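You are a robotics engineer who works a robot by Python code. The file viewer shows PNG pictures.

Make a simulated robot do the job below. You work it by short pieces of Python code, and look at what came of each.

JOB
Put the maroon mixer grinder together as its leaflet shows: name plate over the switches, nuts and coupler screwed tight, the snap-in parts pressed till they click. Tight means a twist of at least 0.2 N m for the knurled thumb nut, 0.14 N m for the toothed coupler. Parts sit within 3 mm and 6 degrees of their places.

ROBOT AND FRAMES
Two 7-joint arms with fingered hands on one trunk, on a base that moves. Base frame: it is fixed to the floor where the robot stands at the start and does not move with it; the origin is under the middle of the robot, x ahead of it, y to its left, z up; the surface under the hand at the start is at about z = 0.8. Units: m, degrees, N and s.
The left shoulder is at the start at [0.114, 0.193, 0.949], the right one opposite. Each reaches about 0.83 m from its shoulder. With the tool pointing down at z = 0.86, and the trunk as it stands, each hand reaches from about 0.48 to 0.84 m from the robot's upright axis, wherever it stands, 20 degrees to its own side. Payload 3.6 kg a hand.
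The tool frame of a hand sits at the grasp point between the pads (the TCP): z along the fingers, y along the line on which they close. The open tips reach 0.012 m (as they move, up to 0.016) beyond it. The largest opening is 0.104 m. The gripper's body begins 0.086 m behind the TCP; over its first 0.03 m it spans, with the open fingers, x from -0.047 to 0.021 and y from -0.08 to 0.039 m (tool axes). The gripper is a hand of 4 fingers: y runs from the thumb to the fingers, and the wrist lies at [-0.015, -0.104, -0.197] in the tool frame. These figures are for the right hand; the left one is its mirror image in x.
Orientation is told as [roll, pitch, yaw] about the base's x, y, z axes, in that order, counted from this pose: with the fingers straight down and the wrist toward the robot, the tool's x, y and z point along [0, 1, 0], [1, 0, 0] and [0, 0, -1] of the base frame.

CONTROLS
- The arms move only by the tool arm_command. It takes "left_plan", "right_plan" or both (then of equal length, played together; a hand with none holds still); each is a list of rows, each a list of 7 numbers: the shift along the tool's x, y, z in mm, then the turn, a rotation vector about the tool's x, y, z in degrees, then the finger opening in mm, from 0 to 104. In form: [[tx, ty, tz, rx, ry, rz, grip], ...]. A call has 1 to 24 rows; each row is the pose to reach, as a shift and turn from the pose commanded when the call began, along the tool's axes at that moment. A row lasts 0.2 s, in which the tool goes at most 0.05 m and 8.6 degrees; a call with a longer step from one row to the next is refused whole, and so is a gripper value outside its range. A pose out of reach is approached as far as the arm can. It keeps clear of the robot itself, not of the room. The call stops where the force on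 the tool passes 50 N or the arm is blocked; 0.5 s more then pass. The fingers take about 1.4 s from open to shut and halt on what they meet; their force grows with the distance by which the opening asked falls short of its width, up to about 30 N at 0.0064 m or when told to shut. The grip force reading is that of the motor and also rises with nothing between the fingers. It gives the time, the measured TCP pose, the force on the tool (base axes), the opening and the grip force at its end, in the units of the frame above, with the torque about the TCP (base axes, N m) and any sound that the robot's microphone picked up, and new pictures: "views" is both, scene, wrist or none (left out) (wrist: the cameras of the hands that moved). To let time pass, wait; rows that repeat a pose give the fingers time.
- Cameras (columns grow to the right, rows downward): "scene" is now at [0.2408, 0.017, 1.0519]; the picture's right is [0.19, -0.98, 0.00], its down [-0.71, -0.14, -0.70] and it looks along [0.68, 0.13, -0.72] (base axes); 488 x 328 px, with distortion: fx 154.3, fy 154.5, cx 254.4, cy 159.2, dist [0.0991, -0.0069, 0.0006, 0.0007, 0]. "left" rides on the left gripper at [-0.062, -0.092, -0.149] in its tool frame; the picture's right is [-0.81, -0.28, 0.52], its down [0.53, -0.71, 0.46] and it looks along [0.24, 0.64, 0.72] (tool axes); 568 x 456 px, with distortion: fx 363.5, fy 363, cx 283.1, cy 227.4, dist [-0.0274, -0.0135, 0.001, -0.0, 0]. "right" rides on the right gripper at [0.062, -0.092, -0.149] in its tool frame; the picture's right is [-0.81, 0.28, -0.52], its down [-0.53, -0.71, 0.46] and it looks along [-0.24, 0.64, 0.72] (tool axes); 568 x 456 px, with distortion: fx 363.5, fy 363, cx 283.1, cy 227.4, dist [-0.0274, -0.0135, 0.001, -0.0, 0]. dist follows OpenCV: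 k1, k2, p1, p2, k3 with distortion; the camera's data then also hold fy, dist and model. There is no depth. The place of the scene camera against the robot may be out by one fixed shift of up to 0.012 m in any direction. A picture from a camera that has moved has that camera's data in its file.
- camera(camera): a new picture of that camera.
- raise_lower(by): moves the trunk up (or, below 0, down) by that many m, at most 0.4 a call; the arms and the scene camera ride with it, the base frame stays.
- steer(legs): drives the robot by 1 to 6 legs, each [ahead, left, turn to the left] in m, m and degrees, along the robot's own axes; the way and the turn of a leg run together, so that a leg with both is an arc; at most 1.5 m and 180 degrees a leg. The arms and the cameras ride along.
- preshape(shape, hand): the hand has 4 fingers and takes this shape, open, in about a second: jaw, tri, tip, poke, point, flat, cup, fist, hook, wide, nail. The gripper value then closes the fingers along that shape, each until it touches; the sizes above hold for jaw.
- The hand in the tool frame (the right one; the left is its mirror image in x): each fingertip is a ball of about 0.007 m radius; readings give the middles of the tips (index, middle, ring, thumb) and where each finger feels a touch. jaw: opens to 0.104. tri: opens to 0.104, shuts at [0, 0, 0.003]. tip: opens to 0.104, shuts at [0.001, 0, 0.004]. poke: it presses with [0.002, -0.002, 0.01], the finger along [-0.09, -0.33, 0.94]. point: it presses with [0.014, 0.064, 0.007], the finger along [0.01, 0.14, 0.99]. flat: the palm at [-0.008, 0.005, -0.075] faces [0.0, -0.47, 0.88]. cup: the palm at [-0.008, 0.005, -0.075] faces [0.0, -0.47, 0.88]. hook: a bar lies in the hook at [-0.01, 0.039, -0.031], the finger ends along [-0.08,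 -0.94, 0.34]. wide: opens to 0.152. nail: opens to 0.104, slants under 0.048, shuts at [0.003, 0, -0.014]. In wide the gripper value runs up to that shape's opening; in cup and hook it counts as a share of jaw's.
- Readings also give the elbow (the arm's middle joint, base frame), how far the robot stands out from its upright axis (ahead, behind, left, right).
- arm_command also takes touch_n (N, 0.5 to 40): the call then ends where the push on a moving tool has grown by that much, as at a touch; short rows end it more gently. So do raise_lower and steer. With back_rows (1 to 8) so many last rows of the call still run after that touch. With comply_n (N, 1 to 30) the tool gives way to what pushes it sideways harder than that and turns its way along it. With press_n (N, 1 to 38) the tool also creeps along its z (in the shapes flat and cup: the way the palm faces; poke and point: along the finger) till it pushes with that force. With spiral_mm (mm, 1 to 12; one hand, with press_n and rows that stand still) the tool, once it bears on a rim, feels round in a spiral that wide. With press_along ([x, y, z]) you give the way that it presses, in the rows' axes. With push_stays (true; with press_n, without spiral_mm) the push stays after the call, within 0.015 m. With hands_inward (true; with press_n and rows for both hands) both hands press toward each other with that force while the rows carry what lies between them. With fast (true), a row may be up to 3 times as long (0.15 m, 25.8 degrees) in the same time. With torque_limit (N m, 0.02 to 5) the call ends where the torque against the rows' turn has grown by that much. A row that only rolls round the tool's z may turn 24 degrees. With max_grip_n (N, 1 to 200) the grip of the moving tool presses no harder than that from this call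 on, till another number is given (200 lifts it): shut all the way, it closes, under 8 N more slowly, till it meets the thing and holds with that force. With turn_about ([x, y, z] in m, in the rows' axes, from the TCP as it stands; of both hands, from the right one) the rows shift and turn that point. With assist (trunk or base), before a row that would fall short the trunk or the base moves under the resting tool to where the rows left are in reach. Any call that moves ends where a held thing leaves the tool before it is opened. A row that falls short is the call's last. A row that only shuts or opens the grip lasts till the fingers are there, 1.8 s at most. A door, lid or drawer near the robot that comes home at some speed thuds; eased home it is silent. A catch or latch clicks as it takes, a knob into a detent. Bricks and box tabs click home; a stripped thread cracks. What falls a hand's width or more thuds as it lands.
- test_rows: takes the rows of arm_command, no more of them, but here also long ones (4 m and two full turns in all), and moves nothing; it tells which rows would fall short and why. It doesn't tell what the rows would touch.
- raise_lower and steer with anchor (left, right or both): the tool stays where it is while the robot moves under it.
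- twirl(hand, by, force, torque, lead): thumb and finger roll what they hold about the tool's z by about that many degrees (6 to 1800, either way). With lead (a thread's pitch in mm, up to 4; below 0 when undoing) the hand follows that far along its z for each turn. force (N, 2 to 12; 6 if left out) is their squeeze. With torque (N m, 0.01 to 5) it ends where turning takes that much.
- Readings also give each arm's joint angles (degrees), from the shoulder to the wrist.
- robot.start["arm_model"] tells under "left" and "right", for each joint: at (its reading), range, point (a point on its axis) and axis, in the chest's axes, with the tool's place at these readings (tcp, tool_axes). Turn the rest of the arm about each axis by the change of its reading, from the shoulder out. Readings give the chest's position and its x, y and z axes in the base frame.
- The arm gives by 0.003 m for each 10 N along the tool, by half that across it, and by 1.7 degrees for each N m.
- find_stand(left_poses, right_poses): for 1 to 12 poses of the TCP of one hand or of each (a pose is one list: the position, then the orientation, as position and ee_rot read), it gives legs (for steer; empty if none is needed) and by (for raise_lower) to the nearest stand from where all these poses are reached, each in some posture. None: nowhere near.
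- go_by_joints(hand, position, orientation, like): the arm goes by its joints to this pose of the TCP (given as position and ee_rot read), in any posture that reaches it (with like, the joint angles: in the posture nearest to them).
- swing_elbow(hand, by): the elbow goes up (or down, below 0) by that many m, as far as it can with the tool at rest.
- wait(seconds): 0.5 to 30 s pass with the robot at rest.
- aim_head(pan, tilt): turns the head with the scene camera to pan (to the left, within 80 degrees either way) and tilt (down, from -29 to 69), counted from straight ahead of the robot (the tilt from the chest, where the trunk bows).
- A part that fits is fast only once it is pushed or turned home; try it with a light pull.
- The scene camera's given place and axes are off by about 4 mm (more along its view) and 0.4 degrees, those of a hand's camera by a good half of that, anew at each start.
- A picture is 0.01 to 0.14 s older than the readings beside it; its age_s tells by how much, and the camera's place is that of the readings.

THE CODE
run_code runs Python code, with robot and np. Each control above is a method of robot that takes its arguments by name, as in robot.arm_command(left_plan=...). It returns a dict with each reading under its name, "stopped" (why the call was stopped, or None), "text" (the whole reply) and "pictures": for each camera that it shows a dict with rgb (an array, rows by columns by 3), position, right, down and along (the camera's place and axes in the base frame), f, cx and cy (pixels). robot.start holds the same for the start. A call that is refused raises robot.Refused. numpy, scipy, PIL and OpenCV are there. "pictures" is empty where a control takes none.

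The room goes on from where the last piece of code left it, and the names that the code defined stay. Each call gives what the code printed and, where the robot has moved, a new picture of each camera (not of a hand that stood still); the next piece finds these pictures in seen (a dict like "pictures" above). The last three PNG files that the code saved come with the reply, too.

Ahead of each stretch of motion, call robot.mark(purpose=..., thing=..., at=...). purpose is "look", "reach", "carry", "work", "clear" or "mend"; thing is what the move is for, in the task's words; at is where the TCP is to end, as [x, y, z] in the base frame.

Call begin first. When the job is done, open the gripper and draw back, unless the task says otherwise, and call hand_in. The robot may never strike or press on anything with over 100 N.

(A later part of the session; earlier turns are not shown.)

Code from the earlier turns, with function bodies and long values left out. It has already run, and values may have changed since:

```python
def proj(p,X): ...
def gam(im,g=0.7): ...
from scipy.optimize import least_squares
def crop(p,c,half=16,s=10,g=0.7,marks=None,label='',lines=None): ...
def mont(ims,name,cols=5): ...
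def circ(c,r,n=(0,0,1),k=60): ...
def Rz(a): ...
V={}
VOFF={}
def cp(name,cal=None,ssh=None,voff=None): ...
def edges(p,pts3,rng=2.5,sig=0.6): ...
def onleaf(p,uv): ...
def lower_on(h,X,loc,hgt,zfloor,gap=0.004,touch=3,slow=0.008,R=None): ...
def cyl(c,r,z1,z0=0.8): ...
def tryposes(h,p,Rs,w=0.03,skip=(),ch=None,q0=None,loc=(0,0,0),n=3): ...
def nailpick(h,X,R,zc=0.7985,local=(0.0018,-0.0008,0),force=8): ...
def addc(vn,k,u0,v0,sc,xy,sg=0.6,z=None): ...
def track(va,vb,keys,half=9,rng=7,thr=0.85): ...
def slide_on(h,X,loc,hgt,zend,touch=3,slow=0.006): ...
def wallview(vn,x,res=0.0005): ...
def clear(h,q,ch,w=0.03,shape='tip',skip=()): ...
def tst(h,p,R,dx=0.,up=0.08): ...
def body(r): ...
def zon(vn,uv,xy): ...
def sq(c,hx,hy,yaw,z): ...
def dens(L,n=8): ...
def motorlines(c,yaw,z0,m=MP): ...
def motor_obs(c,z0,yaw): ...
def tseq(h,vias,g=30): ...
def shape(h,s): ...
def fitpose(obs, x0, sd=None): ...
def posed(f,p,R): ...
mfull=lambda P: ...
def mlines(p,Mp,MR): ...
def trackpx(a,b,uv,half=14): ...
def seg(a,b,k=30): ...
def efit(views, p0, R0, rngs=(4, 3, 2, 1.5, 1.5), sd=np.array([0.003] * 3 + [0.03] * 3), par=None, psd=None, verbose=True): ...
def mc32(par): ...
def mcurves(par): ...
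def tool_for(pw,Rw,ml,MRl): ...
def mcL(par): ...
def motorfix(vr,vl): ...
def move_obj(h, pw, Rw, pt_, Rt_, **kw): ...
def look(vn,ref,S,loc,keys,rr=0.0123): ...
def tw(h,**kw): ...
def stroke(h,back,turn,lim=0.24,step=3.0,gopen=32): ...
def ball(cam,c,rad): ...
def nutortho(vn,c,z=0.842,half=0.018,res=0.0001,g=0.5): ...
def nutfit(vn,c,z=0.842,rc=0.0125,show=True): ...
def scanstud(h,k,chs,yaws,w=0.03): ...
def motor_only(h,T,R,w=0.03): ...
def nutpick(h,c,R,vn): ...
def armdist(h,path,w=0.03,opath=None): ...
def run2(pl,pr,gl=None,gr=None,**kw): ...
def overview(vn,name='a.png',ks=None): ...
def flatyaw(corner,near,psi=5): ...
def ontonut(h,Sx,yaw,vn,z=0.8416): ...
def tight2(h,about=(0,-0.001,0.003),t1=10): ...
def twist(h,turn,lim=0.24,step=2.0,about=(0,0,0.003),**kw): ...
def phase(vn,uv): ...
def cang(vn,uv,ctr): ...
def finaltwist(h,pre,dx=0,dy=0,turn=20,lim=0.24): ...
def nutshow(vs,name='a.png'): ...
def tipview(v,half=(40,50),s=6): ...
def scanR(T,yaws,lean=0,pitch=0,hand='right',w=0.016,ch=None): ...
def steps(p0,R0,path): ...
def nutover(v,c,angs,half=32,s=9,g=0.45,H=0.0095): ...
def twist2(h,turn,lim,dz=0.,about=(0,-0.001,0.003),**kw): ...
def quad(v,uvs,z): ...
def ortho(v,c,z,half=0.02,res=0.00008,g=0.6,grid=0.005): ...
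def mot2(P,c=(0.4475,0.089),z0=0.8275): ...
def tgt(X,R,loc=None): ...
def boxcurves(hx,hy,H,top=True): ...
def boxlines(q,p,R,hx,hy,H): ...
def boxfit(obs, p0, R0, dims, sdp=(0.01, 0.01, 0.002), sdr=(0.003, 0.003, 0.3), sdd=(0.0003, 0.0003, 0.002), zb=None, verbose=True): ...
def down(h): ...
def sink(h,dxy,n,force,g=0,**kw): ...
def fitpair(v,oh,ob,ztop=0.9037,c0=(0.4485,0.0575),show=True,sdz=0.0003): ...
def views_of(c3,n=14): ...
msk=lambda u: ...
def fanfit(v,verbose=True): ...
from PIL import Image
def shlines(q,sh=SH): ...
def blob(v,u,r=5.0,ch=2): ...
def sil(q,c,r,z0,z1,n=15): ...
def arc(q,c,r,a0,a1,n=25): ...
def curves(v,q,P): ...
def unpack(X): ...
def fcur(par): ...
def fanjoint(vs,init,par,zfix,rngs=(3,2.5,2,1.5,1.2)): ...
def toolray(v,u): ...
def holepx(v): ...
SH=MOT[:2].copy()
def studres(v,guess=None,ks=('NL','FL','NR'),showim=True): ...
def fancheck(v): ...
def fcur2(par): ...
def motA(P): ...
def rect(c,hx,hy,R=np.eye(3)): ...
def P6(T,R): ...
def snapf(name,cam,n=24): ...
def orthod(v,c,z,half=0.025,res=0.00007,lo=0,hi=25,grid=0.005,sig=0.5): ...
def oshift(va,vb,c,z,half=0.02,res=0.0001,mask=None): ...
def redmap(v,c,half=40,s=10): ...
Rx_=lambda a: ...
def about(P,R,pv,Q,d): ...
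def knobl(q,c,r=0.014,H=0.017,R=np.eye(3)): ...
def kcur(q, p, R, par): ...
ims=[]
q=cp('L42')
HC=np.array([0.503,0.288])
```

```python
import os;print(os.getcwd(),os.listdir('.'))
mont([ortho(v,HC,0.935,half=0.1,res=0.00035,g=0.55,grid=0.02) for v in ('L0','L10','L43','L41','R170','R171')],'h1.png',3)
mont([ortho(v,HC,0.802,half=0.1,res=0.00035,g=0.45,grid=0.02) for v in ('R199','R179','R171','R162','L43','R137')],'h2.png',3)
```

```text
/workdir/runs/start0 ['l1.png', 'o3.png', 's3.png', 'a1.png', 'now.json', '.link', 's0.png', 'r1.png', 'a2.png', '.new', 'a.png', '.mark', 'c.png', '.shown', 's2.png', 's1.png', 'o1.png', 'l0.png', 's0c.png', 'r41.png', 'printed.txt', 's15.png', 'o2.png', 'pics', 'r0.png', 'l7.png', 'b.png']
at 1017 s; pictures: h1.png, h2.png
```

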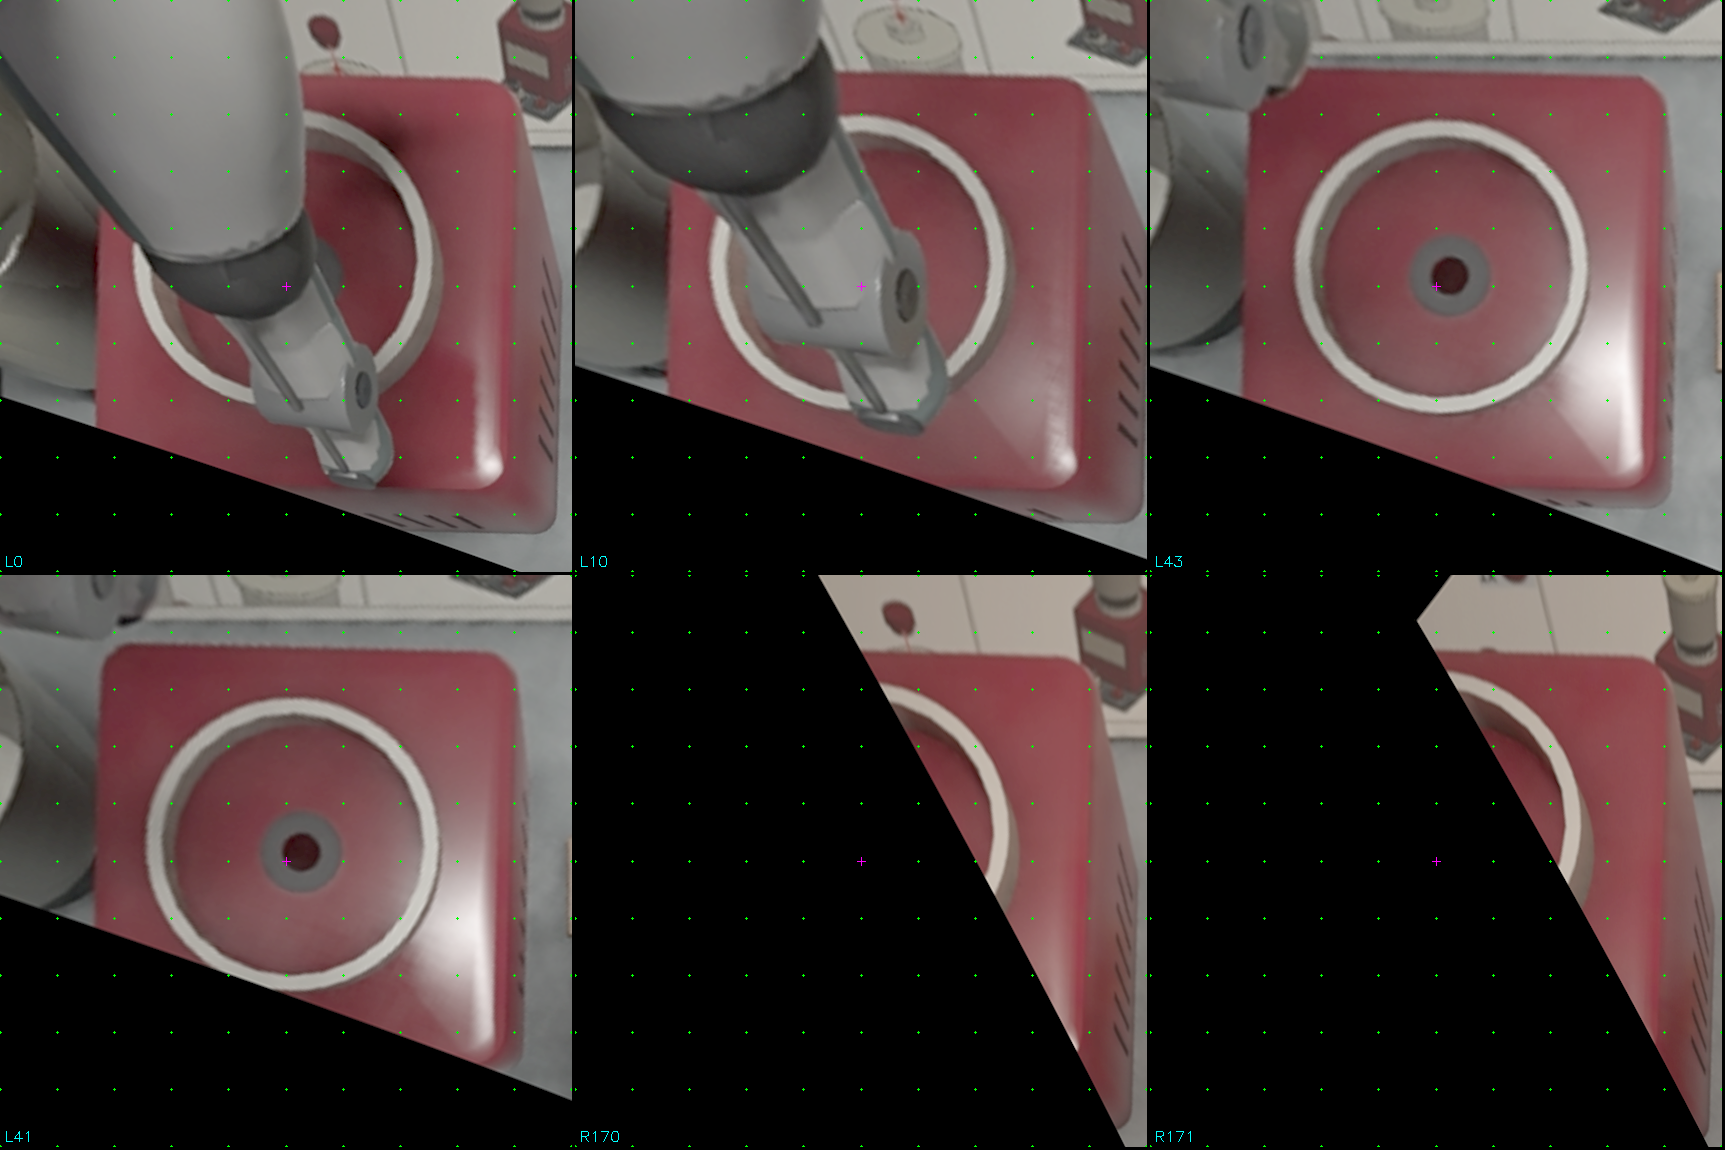

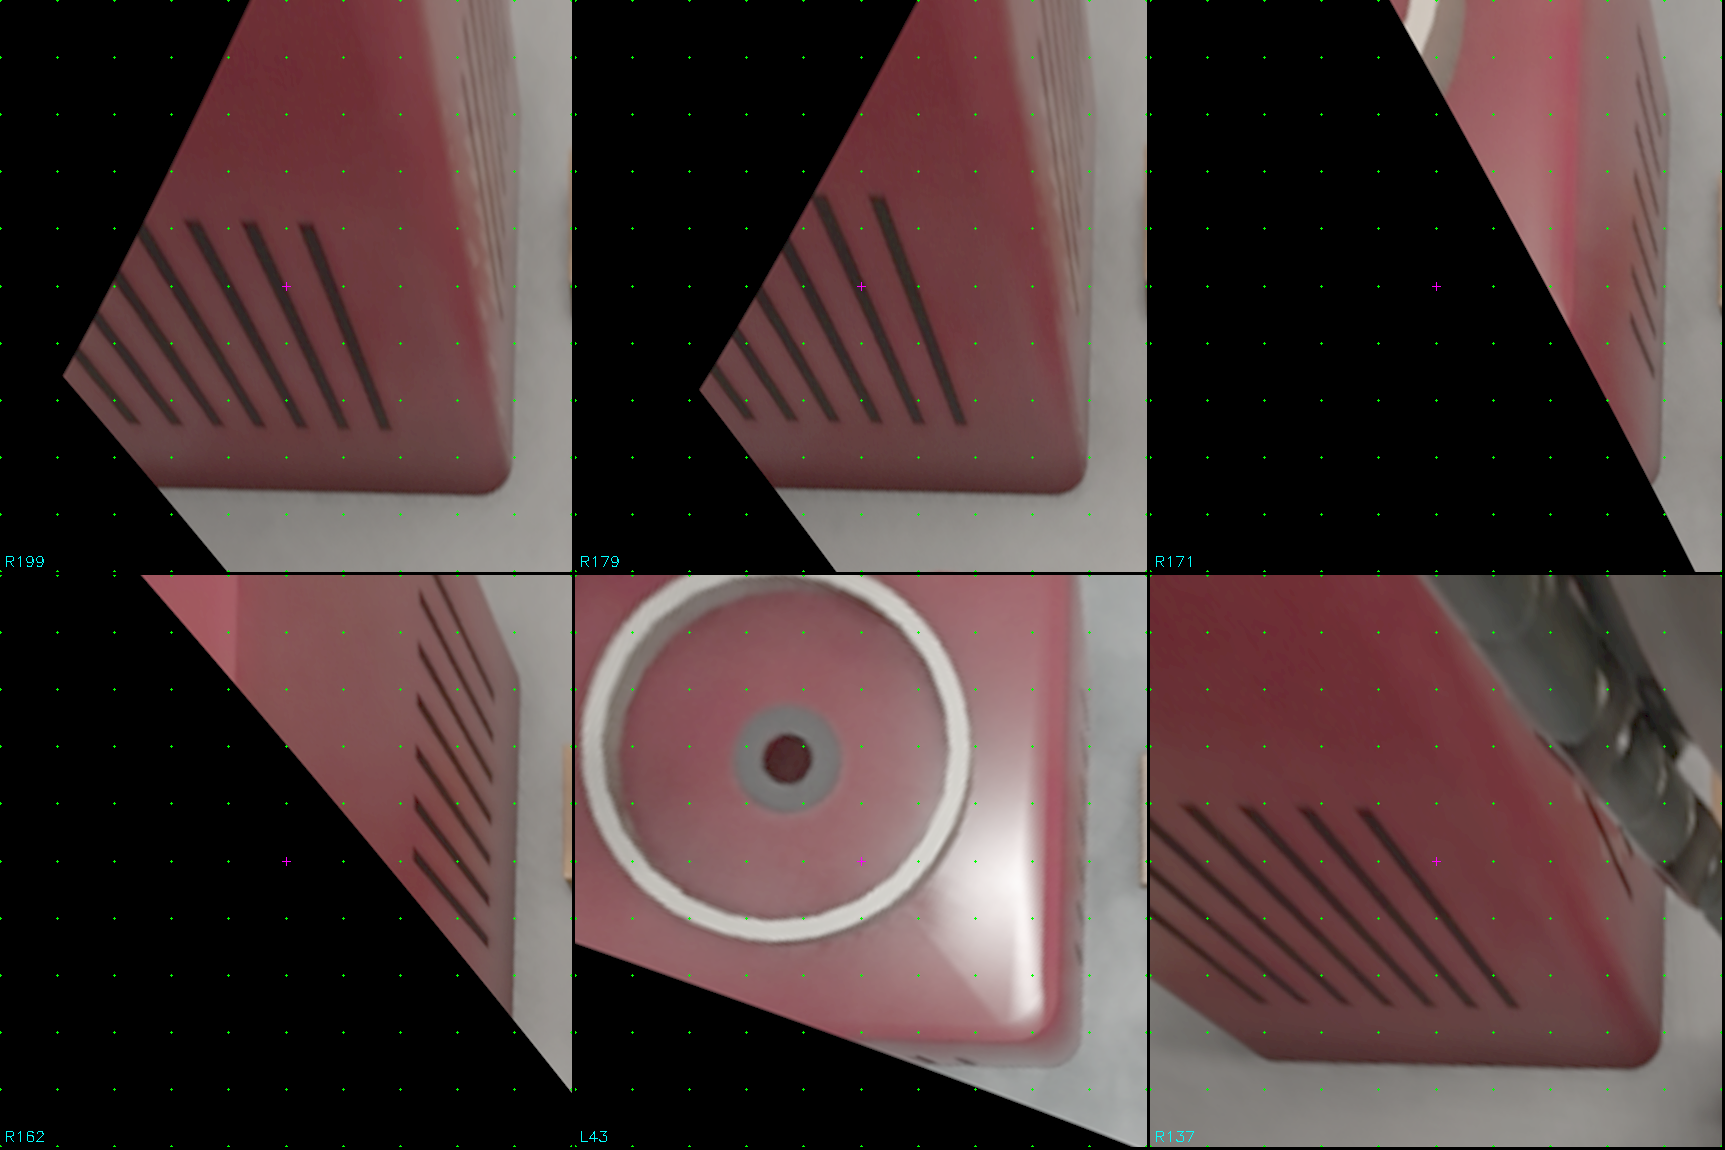

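```python
def hfit(views,P0,rngs=(6,4,3,2,1.5)):
    vs=list(views);X=np.r_[P0,np.zeros(6*len(vs))]
    def cur(v,P):
        x,y,yw,w,zt,zr,ro,ri,rh=P[:9];R=Rz(np.degrees(yw*10));o=np.array([x,y,0]);out=[]
        for it in views[v]:
            k=it[0];t=np.linspace(it[1],it[2],14)
            if k in('ro','ri','rh'):
                r_={'ro':ro,'ri':ri,'rh':rh}[k];a=np.radians(t);C=np.c_[r_*np.cos(a),r_*np.sin(a),np.full(14,zt if k=='rh' else zr)]
            elif k=='rb': a=np.radians(t);C=np.c_[ro*np.cos(a),ro*np.sin(a),np.full(14,zt)]
            else:
                z={'t':zt-0.001,'b':0.802}[k[0]];s={'+':1,'-':-1}[k[1]]
                C=np.c_[np.full(14,s*w),t,np.full(14,z)] if k[2]=='x' else np.c_[t,np.full(14,s*w),np.full(14,z)]
            out.append(o+C@R.T)
        return out
    for rng in rngs:
        Ed={}
        for i,v in enumerate(vs):
            q=cp(v,voff=X[9+6*i:15+6*i]);Ed[v]=[]
            for C in cur(v,X):
                u,n,d,g=edges(q,C,rng);ok=(u[:,0]>3)&(u[:,0]<564)&(u[:,1]>3)&(u[:,1]<452);Ed[v].append((u+n*d[:,None],n,np.clip(g/0.5,0,1)*ok))
        def f(X):
            r=[]
            for i,v in enumerate(vs):
                o=X[9+6*i:15+6*i];q=cp(v,voff=o)
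                for C,(u,n,w) in zip(cur(v,X),Ed[v]): r.append(((proj(q,C)-u)*n).sum(1)*w/0.8)
                r.append(o/np.array([.001]*3+[.002]*3))
            return np.concatenate(r)
        s=least_squares(f,X,x_scale=0.001,loss='soft_l1',max_nfev=10);X=s.x
    print((X[:9]*1000).round(1),'yaw',np.degrees(X[2]*10).round(2),'sd',(np.sqrt(np.diag(np.linalg.inv(s.jac.T@s.jac)))[:9]*1000).round(1))
    return X,cur,vs
HV={'L43':[('ro',0,350),('ri',0,350),('rh',0,350),('t+x',-0.06,0.04),('t+y',-0.035,0.05)],
    'L41':[('ro',0,350),('ri',0,350),('rh',0,350),('t+x',-0.06,0.06),('t+y',-0.02,0.06)],
    'L0':[('ro',-80,-10),('ri',-120,-30),('ro',100,160),('rb',-130,-90),('t+x',-0.06,-0.005),('t+y',-0.06,0.01),('b-y',-0.06,0.04),('b-x',-0.06,-0.02)],
    'R171':[('ro',-60,-15),('ri',-95,-20),('t+x',-0.06,-0.005),('b-y',-0.06,0.06)],
    'R199':[('b-x',-0.06,0.04),('b-y',-0.06,0.06)],'R137':[('b-x',-0.06,0.06)]}
X,cur,vs=hfit(HV,np.array([0.505,0.282,np.radians(-1.3)/10,0.074,0.935,0.95,0.0485,0.0435,0.0065]))
HX=X.copy()
ims=[]
for i,v in enumerate(vs[:4]):
    q=cp(v,voff=X[9+6*i:15+6*i]);print(v,(X[9+6*i:12+6*i]*1000).round(1));ims.append(crop(q,np.clip(proj(q,np.array([0.505,0.282,0.92])),(110,110),(458,346)),(110,110),3,g=0.6,lines=[proj(q,C) for C in cur(v,X)],label=v))
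mont(ims,'h3.png',2)
BC=np.array([0.446,0.0875])
mont([ortho(v,BC+d,0.821,half=0.018,res=0.00008,g=0.4) for v,d in (('R199',(-0.07,0.07)),('R171',(-0.07,0.07)),('R171',(0.07,0.07)),('R162',(0.07,0.07)),('R194',(-0.07,0.07)),('R194',(0.07,0.07)),('R183',(-0.07,-0.07)),('R188',(0.07,-0.07)))],'h4.png',4)
```

```text
[503.4 279.3  -2.6  70.7 943.5 957.1  48.1  43.1   6.4] yaw -1.52 sd [0.8 0.9 0.2 0.5 2.1 1.8 0.3 0.2 0.2]
L43 [-0.4 -0.7 -0.6]
L41 [-0.4 -0.5 -0.8]
L0 [-0.7 -0.4  1.4]
R171 [0.3 1.1 2. ]
at 1017 s; pictures: h3.png, h4.png
```

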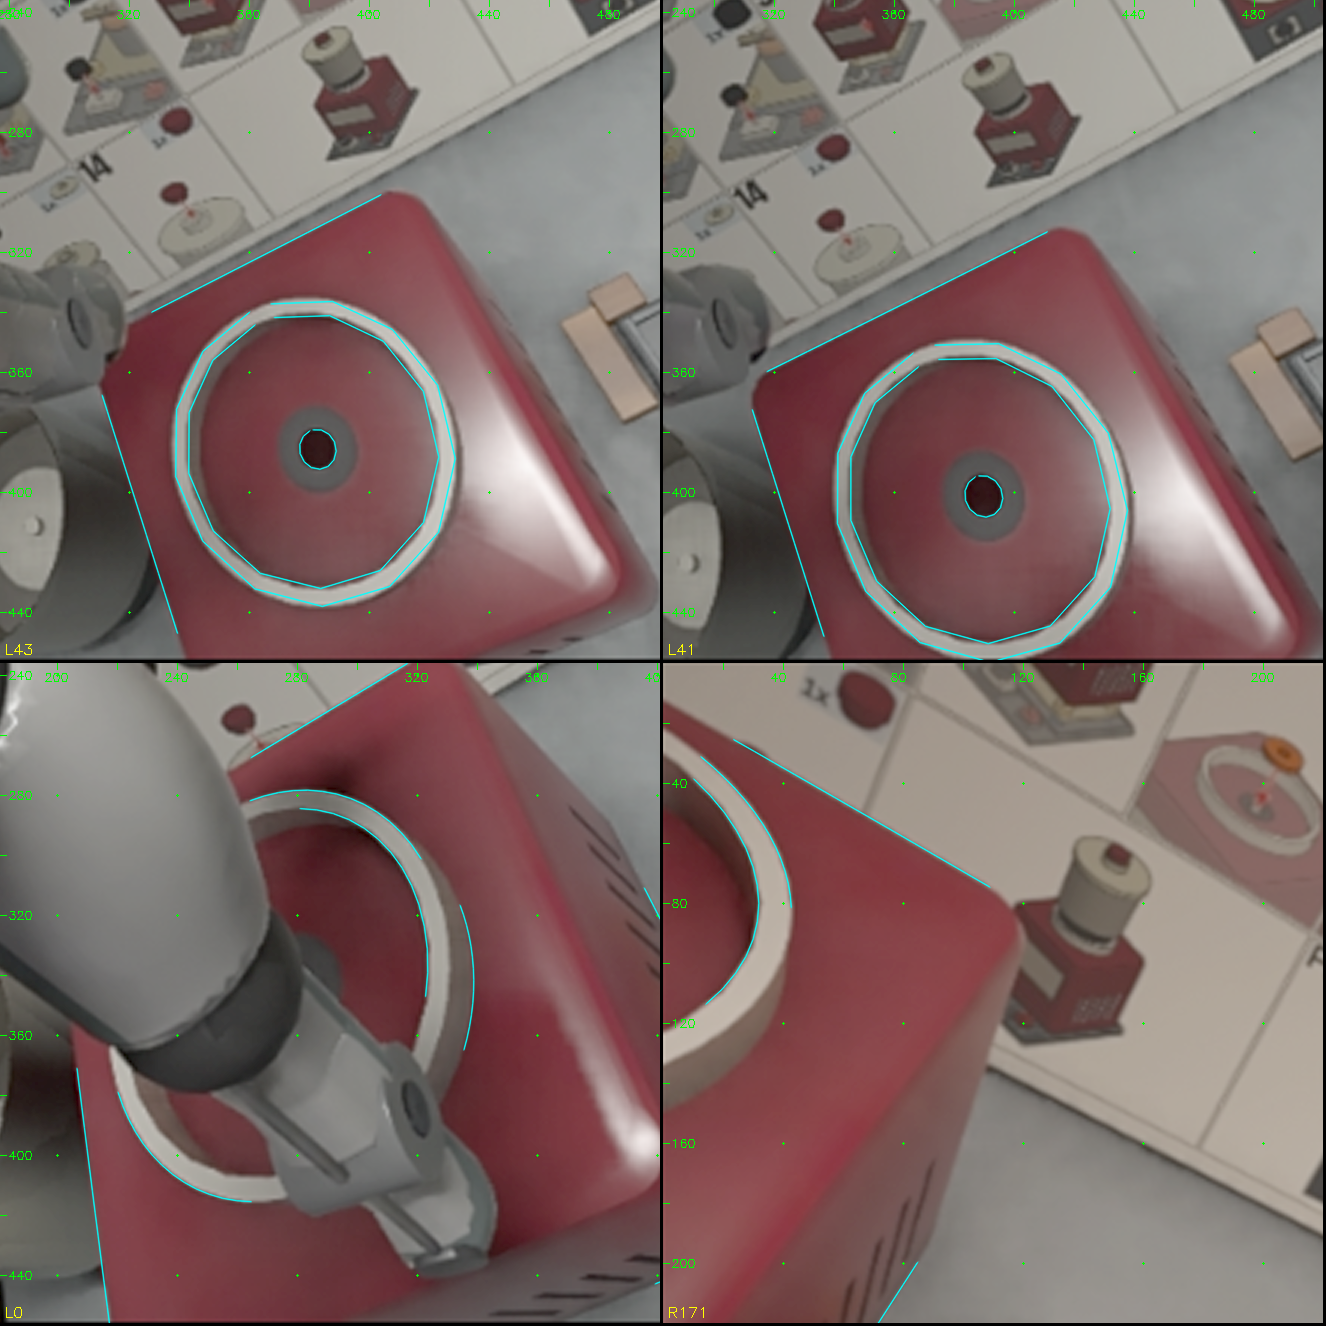

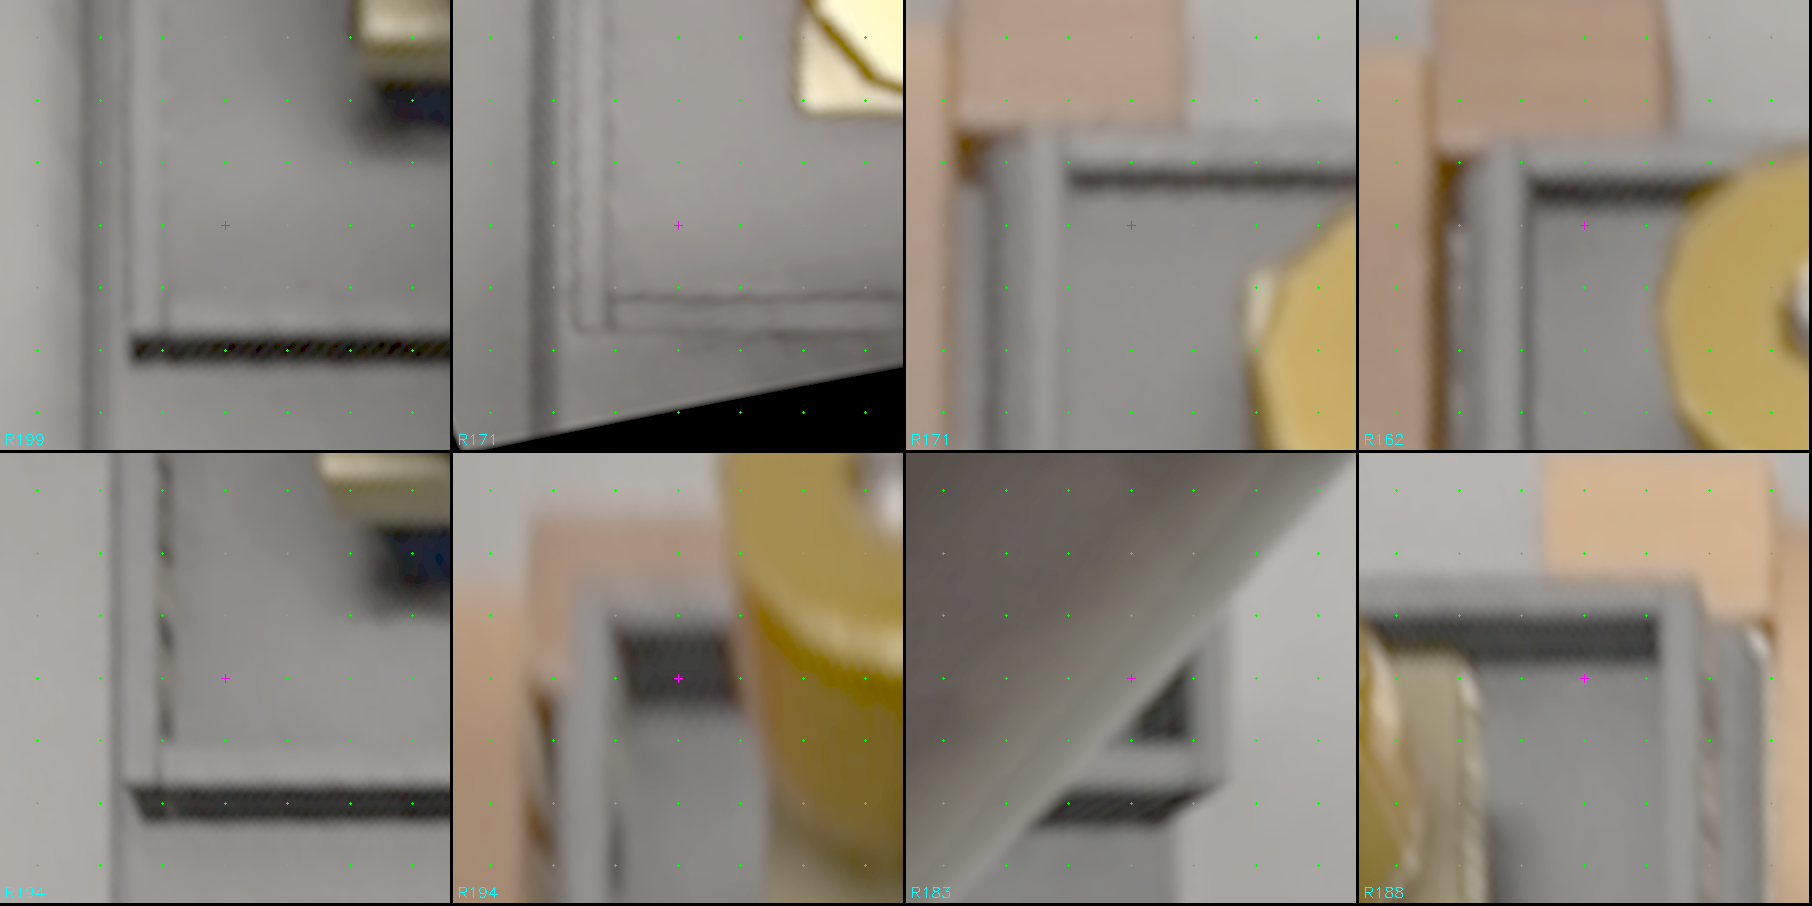

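```python
def hcurves(cam,o,R,D,items):
    # o: bottom centre; D: w, H (top), Hr (ring top), ro, ri, rh, rr (edge radius)
    w,H,Hr,ro,ri,rh,rr=D;c=R.T@(cam-o);out=[]
    for it in items:
        k=it[0];n=16;t=np.linspace(it[1],it[2],n)
        if k in('ro','ri','rh','rb','rg'):
            r_={'ro':ro,'ri':ri,'rh':rh,'rb':ro,'rg':0.0138}[k];a=np.radians(t);C=np.c_[r_*np.cos(a),r_*np.sin(a),np.full(n,Hr if k in('ro','ri') else H)]
        elif k[0] in 'tb':
            s={'+':1,'-':-1}[k[1]];ax=0 if k[2]=='x' else 1;a=np.array([w-rr,H-rr if k[0]=='t' else rr]);d=a-np.array([s*c[ax],c[2]]);L=np.linalg.norm(d);d/=L;nn=np.array([-d[1],d[0]])
            if nn@np.array([1,1 if k[0]=='t' else -1])<0: nn=-nn
            p=a+rr*(nn*np.sqrt(1-(rr/L)**2)-d*rr/L);C=np.zeros((n,3));C[:,ax]=s*p[0];C[:,1-ax]=t;C[:,2]=p[1]
        else: # vertical edge v++ etc
            sg=np.array([{'+':1,'-':-1}[k[1]],{'+':1,'-':-1}[k[2]]]);a=sg*(w-rr);d=a-c[:2];L=np.linalg.norm(d);d/=L;nn=np.array([-d[1],d[0]])
            if nn@sg<0: nn=-nn
            p=a+rr*(nn*np.sqrt(1-(rr/L)**2)-d*rr/L);C=np.c_[np.full(n,p[0]),np.full(n,p[1]),t]
        out.append(o+C@R.T)
    return out
def hfit(views,P0,rngs=(5,3,2,1.5)):
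    vs=list(views);X=np.r_[P0,np.zeros(6*len(vs))]
    cur=lambda v,q,P:hcurves(q['position'],np.r_[P[:2],0.802],Rz(np.degrees(P[2]*10)),P[3:10],views[v])
    for rng in rngs:
        Ed={}
        for i,v in enumerate(vs):
            q=cp(v,voff=X[10+6*i:16+6*i]);Ed[v]=[]
            for C in cur(v,q,X):
                u,n,d,g=edges(q,C,rng);ok=(u[:,0]>3)&(u[:,0]<564)&(u[:,1]>3)&(u[:,1]<452);Ed[v].append((u+n*d[:,None],n,np.clip(g/0.5,0,1)*ok))
        def f(X):
            r=[]
            for i,v in enumerate(vs):
                o=X[10+6*i:16+6*i];q=cp(v,voff=o)
                for C,(u,n,w) in zip(cur(v,q,X),Ed[v]): r.append(((proj(q,C)-u)*n).sum(1)*w/0.8)
                r.append(o/np.array([.001]*3+[.002]*3))
            return np.concatenate(r)
        s=least_squares(f,X,x_scale=0.001,loss='soft_l1',max_nfev=10);X=s.x
    print((X[:10]*1000).round(1),'yaw',np.degrees(X[2]*10).round(2),'sd',(np.sqrt(np.diag(np.linalg.inv(s.jac.T@s.jac)))[:10]*1000).round(1))
    return X,cur,vs
HV['R171'].append(('v+-',0.02,0.12));HV['R199'].append(('v+-',0.015,0.05));HV['L0'].append(('v+-',0.02,0.12));HV['R162']=[('b-y',-0.05,0.06),('v+-',0.015,0.1)]
HV['R137'].append(('v-+',0.012,0.04))
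X,cur,vs=hfit(HV,np.array([0.504,0.2805,np.radians(-1.4)/10,0.074,0.139,0.153,0.0485,0.0435,0.0065,0.008]));HX=X.copy()
ims=[]
for i,v in enumerate(vs):
    q=cp(v,voff=X[10+6*i:16+6*i]);print(v,(X[10+6*i:13+6*i]*1000).round(1))
    if v in('L0','R171','R199','R137'): ims.append(crop(q,np.clip(proj(q,np.array([0.49,0.26,0.87])),(140,140),(428,316)),(140,140),3,g=0.6,lines=[proj(q,C) for C in cur(v,q,X)],label=v))
mont(ims,'h5.png',2)
```

```text
[501.8 277.7  -2.4  70.1 145.2 157.9  47.6  42.6   6.3   3.4] yaw -1.38 sd [0.9 0.7 0.2 0.5 1.5 1.5 0.3 0.2 0.1 1.1]
L43 [-0.7 -0.7 -2.1]
L41 [-0.8 -0.6 -2.4]
L0 [-0.8 -0.3  2.5]
R171 [0.  0.5 3.6]
R199 [0.4 0.3 1.6]
R137 [0.7 0.3 1.1]
R162 [1.5 0.3 1.2]
at 1017 s; pictures: h5.png
```

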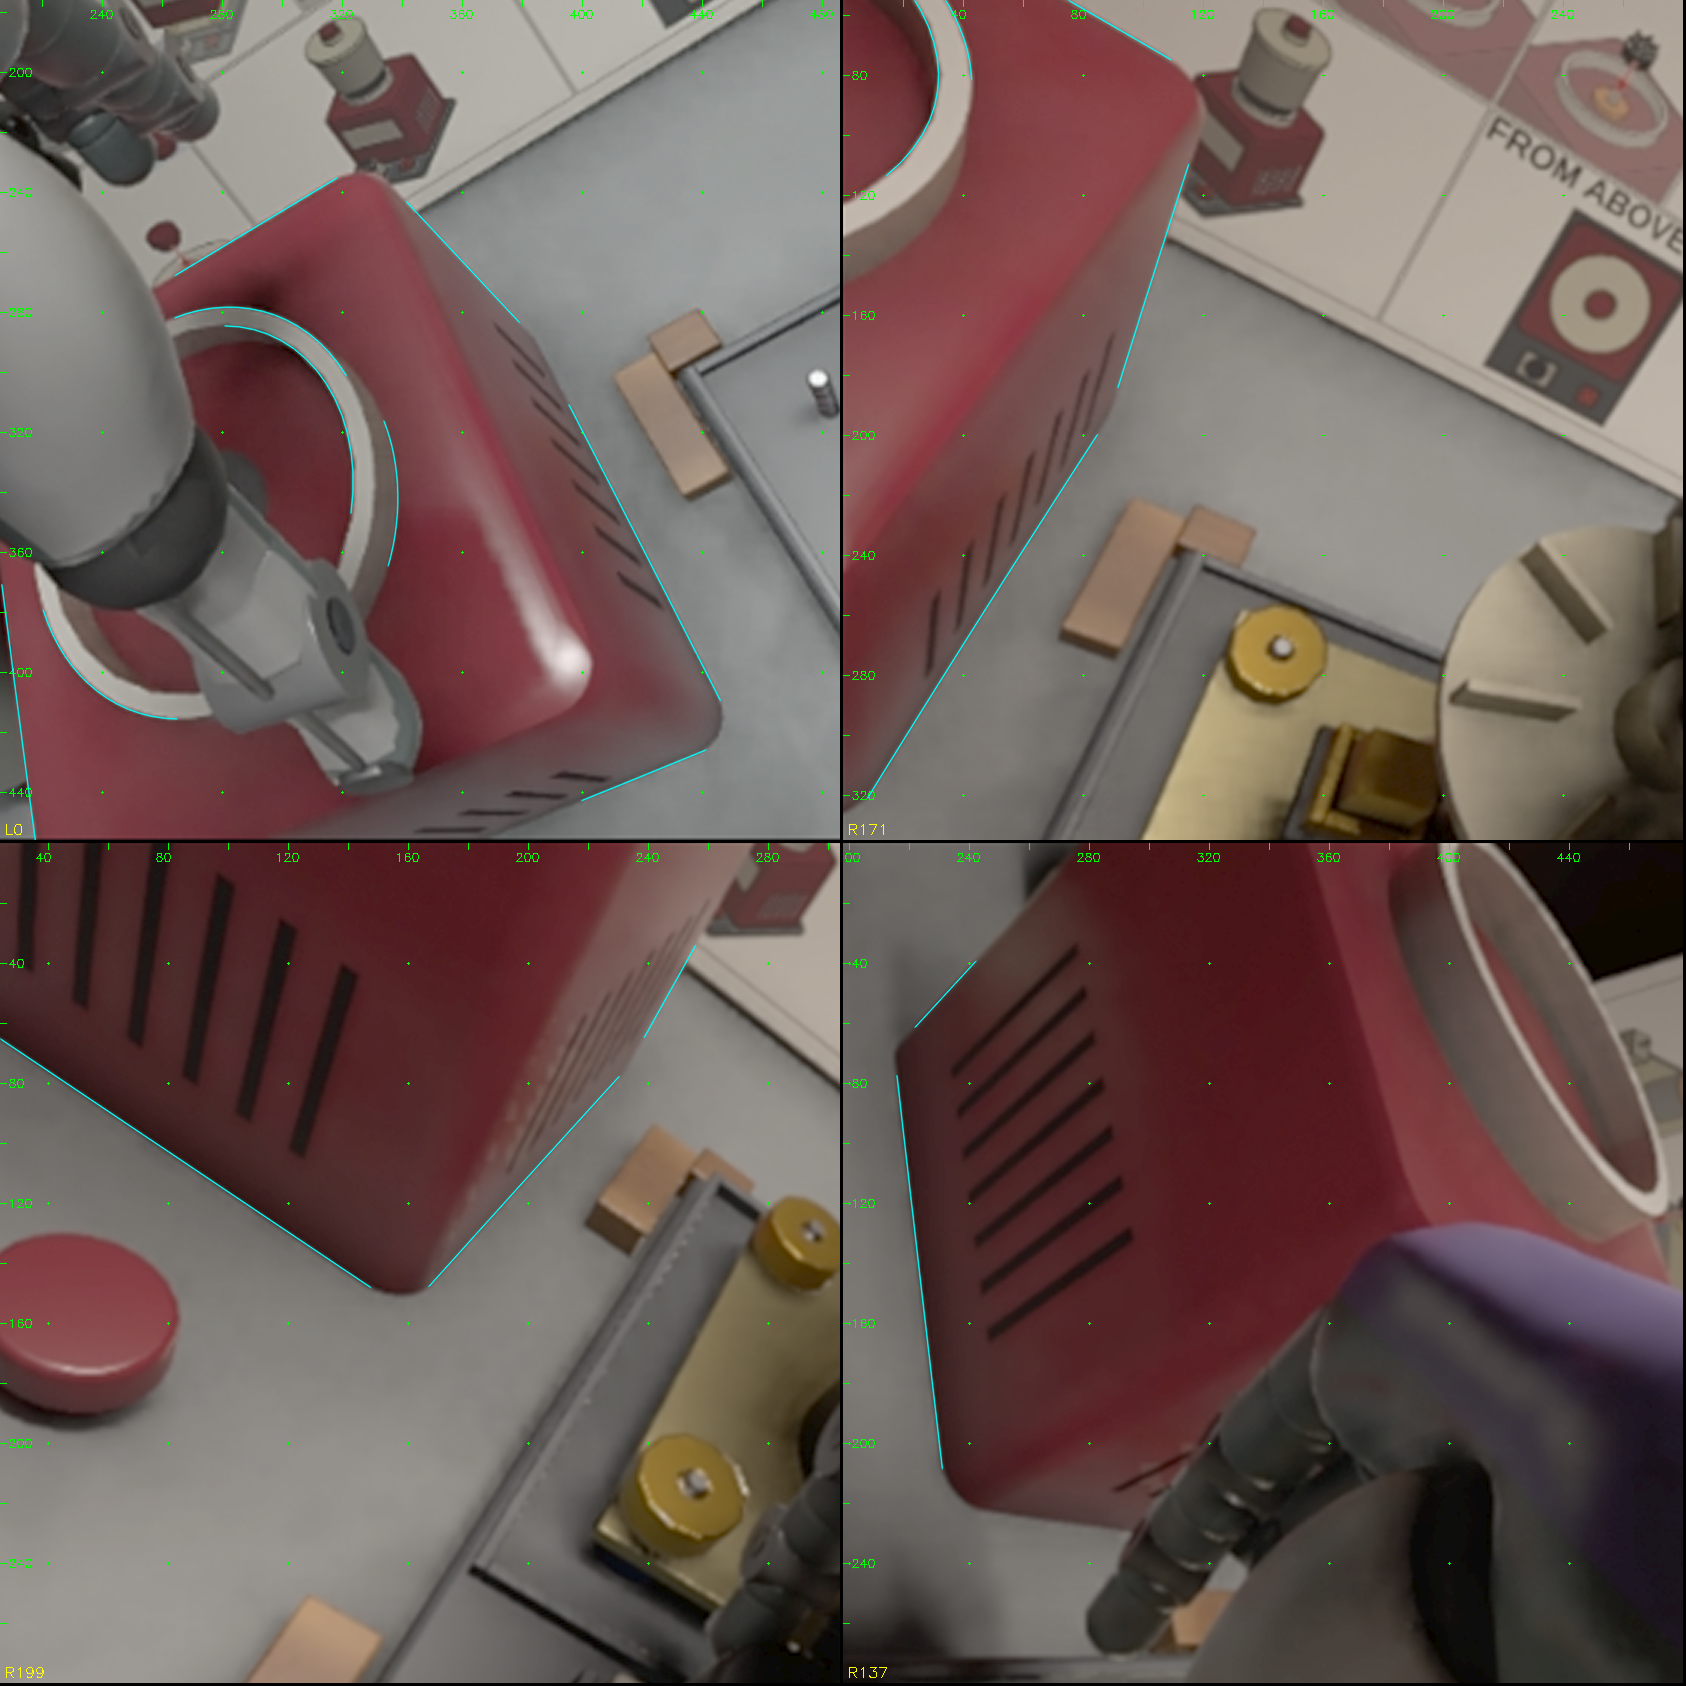

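```python
def hcurves(cam,o,R,D,items):
    w,H,Hr,ro,ri,rh,rt,rv,rb,wt=D;c=R.T@(cam-o);out=[]
    for it in items:
        k=it[0];n=16;t=np.linspace(it[1],it[2],n)
        if k in('ro','ri','rh','rb','rg'):
            r_={'ro':ro,'ri':ri,'rh':rh,'rb':ro,'rg':0.0138}[k];a=np.radians(t);C=np.c_[r_*np.cos(a),r_*np.sin(a),np.full(n,Hr if k in('ro','ri') else H)]
        elif k[0] in 'tb':
            rr=rt if k[0]=='t' else rb;ww=wt if k[0]=='t' else w
            s={'+':1,'-':-1}[k[1]];ax=0 if k[2]=='x' else 1;a=np.array([ww-rr,H-rr if k[0]=='t' else rr]);d=a-np.array([s*c[ax],c[2]]);L=np.linalg.norm(d);d/=L;nn=np.array([-d[1],d[0]])
            if nn@np.array([1,1 if k[0]=='t' else -1])<0: nn=-nn
            p=a+rr*(nn*np.sqrt(1-(rr/L)**2)-d*rr/L);C=np.zeros((n,3));C[:,ax]=s*p[0];C[:,1-ax]=t;C[:,2]=p[1]
        else:
            rr=rv;sg=np.array([{'+':1,'-':-1}[k[1]],{'+':1,'-':-1}[k[2]]]);C=[]
            for z in t:
                a=sg*(w+(wt-w)*z/H-rr);d=a-c[:2];L=np.linalg.norm(d);d/=L;nn=np.array([-d[1],d[0]])
                if nn@sg<0: nn=-nn
                C.append(np.r_[a+rr*(nn*np.sqrt(1-(rr/L)**2)-d*rr/L),z])
            C=np.array(C)
        out.append(o+C@R.T)
    return out
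def hfit(views,P0,rngs=(5,3,2,1.5)):
    vs=list(views);X=np.r_[P0,np.zeros(6*len(vs))];N=13
    cur=lambda v,q,P:hcurves(q['position'],np.r_[P[:2],0.802],Rz(np.degrees(P[2]*10)),P[3:N],views[v])
    for rng in rngs:
        Ed={}
        for i,v in enumerate(vs):
            q=cp(v,voff=X[N+6*i:N+6+6*i]);Ed[v]=[]
            for C in cur(v,q,X):
                u,n,d,g=edges(q,C,rng);ok=(u[:,0]>3)&(u[:,0]<564)&(u[:,1]>3)&(u[:,1]<452);Ed[v].append((u+n*d[:,None],n,np.clip(g/0.5,0,1)*ok))
        def f(X):
            r=[(X[9:12]-P0[9:12])/0.002]
            for i,v in enumerate(vs):
                o=X[N+6*i:N+6+6*i];q=cp(v,voff=o)
                for C,(u,n,w) in zip(cur(v,q,X),Ed[v]): r.append(((proj(q,C)-u)*n).sum(1)*w/1.0)
                r.append(o/np.array([.0008]*3+[.002]*3))
            return np.concatenate(r)
        s=least_squares(f,X,x_scale=0.001,max_nfev=8);X=s.x
    print((X[:N]*1000).round(1),'yaw',np.degrees(X[2]*10).round(2),'sd',(np.sqrt(np.diag(np.linalg.inv(s.jac.T@s.jac)))[:N]*1000).round(1))
    return X,cur,vs
HV['R137']=[('b-x',-0.06,0.06),('v-+',0.012,0.04),('ro',-60,60),('ri',130,230),('rb',140,230)]
HV['R130']=[('b-x',-0.06,0.0),('ro',-60,60),('ri',130,230),('rb',140,230)]
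X,cur,vs=hfit(HV,np.array([0.5045,0.281,np.radians(-1.4)/10,0.074,0.137,0.151,0.0488,0.0438,0.0065,0.005,0.012,0.003,0.074]));HX=X.copy()
ims=[]
for i,v in enumerate(vs):
    q=cp(v,voff=X[13+6*i:19+6*i]);print(v,(X[13+6*i:16+6*i]*1000).round(1))
    if v in('L0','R171','R130','R137'): ims.append(crop(q,np.clip(proj(q,np.array([0.49,0.26,0.91])),(140,140),(428,316)),(140,140),3,g=0.6,lines=[proj(q,C) for C in cur(v,q,X)],label=v))
mont(ims,'h6.png',2)
```

```text
[505.6 281.6  -2.6  73.8 134.9 148.   49.1  44.    6.5   6.7  13.   -0.   73.9] yaw -1.47 sd [0.5 0.5 0.2 0.3 0.5 0.5 0.1 0.1 0.2 0.8 1.1 1.3 0.3]
L43 [-0.3 -0.5 -0. ]
L41 [-0.1 -0.3  0. ]
L0 [ 0.  -0.  -0.3]
R171 [-0.4  0.8 -0.4]
R199 [0.2 0.3 0.2]
R137 [-0.2 -0.1  0.5]
R162 [0.3 0.2 0.3]
R130 [ 0.5 -0.4  0.1]
at 1017 s; pictures: h6.png
```

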